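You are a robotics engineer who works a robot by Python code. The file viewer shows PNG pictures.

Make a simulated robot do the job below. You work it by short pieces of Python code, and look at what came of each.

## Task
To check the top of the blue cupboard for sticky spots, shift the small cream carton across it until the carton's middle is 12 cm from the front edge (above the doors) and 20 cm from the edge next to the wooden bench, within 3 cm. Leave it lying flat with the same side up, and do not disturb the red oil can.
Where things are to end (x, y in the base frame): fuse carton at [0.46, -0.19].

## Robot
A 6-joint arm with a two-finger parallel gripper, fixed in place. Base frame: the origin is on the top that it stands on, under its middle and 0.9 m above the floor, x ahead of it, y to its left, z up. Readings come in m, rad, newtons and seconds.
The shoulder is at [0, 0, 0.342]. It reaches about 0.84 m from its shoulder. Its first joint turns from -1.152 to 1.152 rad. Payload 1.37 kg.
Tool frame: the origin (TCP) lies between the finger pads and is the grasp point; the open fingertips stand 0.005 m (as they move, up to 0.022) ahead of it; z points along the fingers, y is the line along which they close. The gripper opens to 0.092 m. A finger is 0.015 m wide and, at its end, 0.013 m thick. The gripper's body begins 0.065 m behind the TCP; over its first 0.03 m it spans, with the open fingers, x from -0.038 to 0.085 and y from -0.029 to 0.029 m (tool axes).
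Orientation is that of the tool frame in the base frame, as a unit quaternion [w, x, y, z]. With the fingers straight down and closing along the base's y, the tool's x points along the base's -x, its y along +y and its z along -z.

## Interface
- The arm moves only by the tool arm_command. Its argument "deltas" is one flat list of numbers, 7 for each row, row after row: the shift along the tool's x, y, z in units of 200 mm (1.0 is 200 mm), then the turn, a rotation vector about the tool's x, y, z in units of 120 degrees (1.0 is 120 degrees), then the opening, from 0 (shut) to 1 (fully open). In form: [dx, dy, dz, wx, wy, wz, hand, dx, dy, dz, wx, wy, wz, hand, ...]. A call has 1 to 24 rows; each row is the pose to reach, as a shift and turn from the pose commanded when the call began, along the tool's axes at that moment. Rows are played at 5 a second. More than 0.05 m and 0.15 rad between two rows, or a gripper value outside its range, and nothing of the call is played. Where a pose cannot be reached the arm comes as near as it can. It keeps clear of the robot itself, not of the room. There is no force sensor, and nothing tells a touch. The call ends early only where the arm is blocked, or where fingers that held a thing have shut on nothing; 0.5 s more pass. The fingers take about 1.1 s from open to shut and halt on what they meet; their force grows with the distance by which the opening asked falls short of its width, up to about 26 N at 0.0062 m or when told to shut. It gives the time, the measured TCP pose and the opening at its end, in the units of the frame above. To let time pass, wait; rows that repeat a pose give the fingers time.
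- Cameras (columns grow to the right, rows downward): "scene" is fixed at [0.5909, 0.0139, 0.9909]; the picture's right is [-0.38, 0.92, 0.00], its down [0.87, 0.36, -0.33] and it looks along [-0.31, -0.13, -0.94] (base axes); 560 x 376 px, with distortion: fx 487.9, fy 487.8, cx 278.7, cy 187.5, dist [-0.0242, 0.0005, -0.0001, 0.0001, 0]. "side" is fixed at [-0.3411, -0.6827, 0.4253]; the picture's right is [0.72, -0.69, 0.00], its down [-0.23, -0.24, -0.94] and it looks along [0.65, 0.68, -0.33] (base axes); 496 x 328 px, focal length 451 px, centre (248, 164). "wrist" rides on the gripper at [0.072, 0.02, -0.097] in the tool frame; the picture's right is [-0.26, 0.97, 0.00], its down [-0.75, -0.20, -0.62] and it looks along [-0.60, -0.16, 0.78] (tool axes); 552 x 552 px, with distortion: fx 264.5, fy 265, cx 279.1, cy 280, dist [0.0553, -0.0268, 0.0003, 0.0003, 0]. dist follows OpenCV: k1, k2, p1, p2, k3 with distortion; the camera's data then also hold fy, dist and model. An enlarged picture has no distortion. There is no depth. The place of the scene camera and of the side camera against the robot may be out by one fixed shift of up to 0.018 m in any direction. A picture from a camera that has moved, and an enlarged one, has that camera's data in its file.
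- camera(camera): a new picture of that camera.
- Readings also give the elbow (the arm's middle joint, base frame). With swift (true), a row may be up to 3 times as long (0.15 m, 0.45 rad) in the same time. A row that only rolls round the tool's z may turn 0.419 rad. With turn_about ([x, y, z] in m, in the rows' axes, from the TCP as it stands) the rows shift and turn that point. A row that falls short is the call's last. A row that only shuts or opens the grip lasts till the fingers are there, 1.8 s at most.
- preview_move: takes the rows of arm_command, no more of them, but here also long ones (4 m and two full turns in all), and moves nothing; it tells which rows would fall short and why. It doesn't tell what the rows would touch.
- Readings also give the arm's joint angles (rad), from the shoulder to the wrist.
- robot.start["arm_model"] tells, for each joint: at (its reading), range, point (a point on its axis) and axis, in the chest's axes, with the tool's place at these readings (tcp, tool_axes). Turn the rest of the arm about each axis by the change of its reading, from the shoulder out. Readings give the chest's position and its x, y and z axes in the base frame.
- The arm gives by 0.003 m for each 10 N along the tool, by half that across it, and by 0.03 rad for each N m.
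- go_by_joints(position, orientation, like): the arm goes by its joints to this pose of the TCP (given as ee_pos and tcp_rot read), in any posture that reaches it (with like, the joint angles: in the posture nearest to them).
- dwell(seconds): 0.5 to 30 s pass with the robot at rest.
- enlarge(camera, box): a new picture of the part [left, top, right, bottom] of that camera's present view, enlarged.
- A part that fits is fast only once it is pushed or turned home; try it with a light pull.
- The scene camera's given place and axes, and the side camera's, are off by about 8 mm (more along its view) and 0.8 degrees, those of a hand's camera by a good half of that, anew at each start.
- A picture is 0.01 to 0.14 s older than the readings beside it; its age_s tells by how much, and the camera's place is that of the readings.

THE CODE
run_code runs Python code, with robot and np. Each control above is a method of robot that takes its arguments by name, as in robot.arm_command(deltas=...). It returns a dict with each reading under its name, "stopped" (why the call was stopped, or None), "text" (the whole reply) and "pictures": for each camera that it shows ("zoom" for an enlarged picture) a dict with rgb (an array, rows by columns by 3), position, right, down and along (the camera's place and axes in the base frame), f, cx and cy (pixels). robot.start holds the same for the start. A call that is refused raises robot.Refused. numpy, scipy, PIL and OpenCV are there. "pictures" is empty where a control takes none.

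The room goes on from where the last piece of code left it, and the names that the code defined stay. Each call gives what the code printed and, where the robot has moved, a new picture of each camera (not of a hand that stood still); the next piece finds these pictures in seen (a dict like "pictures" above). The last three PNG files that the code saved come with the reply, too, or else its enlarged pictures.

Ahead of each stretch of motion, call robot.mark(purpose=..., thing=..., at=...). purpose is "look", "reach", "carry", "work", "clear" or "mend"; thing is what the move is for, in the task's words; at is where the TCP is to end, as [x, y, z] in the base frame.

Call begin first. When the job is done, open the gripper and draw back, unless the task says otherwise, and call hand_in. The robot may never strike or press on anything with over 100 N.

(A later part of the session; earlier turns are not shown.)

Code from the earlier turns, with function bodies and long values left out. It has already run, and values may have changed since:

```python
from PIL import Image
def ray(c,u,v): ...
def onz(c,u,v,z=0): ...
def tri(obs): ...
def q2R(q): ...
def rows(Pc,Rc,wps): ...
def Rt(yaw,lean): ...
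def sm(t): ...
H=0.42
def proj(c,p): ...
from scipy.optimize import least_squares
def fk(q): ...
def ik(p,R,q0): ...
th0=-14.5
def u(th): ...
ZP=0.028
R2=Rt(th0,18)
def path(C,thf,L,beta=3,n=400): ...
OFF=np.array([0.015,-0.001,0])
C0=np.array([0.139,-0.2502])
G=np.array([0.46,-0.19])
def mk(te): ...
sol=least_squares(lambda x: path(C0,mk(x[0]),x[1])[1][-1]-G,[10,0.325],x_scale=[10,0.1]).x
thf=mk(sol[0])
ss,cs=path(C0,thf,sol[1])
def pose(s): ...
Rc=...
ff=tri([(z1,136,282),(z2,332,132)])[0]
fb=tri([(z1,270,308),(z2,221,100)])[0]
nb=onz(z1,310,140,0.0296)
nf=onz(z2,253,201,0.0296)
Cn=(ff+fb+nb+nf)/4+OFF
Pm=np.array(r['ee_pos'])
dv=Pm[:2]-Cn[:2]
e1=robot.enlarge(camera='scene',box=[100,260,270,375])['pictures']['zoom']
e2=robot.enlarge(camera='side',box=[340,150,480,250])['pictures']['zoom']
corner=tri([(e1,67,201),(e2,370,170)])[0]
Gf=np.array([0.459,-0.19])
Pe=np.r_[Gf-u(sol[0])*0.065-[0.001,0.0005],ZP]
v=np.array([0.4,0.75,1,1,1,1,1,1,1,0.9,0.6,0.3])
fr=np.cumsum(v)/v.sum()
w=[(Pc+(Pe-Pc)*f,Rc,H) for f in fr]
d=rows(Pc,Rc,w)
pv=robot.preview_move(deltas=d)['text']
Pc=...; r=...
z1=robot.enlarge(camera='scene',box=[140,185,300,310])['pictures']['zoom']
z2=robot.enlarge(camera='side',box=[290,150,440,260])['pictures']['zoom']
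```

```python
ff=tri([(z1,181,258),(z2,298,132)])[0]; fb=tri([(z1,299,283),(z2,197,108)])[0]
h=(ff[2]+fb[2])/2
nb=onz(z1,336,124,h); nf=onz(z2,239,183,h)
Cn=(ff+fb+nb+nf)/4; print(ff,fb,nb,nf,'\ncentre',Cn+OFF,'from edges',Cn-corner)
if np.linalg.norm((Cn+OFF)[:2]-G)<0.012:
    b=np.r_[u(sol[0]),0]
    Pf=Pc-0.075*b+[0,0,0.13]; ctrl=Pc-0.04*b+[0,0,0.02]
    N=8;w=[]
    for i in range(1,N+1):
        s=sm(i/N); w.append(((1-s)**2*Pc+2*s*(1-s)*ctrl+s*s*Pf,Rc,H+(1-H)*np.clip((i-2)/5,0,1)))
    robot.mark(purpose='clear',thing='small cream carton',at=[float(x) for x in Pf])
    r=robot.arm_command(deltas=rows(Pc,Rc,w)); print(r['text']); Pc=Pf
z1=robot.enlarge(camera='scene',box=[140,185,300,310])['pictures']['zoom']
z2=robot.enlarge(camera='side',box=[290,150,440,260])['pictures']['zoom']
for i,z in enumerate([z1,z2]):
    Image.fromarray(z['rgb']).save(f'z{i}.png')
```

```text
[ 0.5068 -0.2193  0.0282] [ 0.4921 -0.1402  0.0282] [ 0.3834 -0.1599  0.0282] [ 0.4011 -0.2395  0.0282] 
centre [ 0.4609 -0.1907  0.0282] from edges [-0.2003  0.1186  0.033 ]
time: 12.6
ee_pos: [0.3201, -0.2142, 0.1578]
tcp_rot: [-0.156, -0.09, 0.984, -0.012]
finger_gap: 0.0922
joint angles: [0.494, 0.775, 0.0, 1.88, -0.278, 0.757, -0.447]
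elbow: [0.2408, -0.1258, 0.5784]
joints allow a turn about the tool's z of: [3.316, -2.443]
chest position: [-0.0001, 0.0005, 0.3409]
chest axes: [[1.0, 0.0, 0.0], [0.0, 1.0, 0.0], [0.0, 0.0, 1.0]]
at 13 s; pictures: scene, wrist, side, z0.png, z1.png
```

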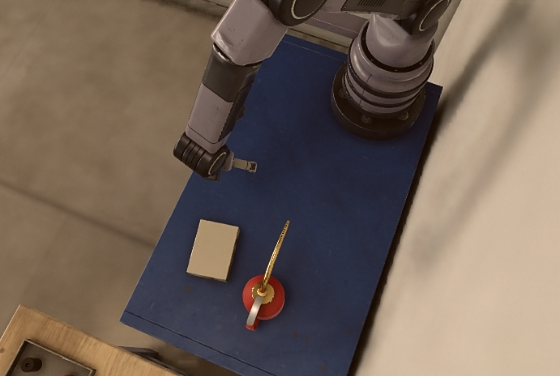

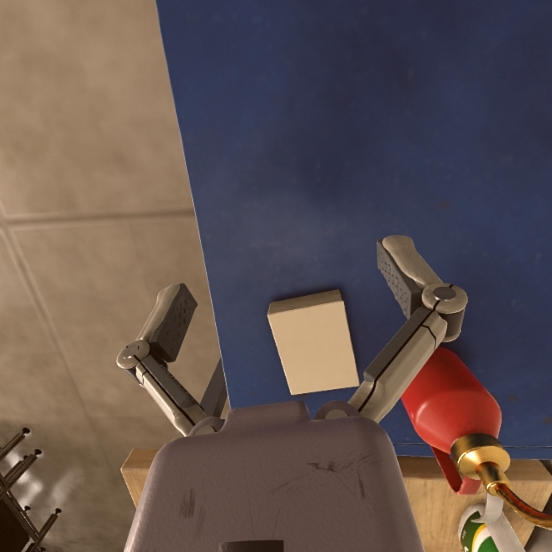

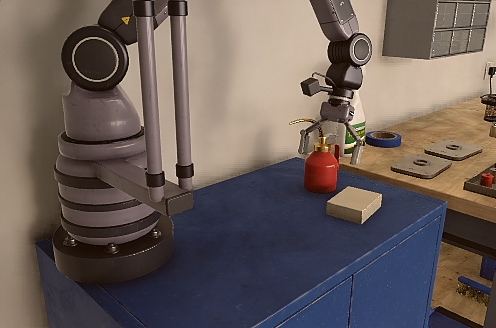

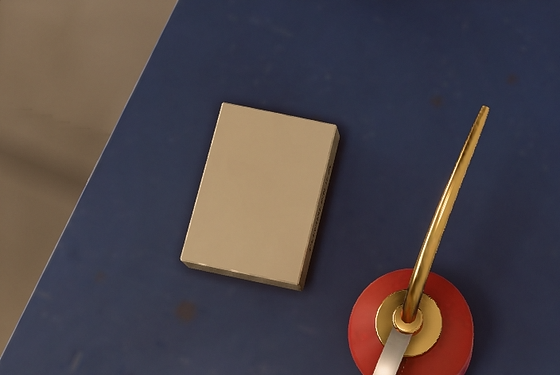

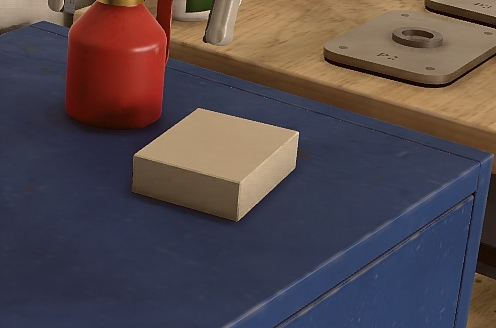

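Request:
hand_in()

```text
Handed in.
```

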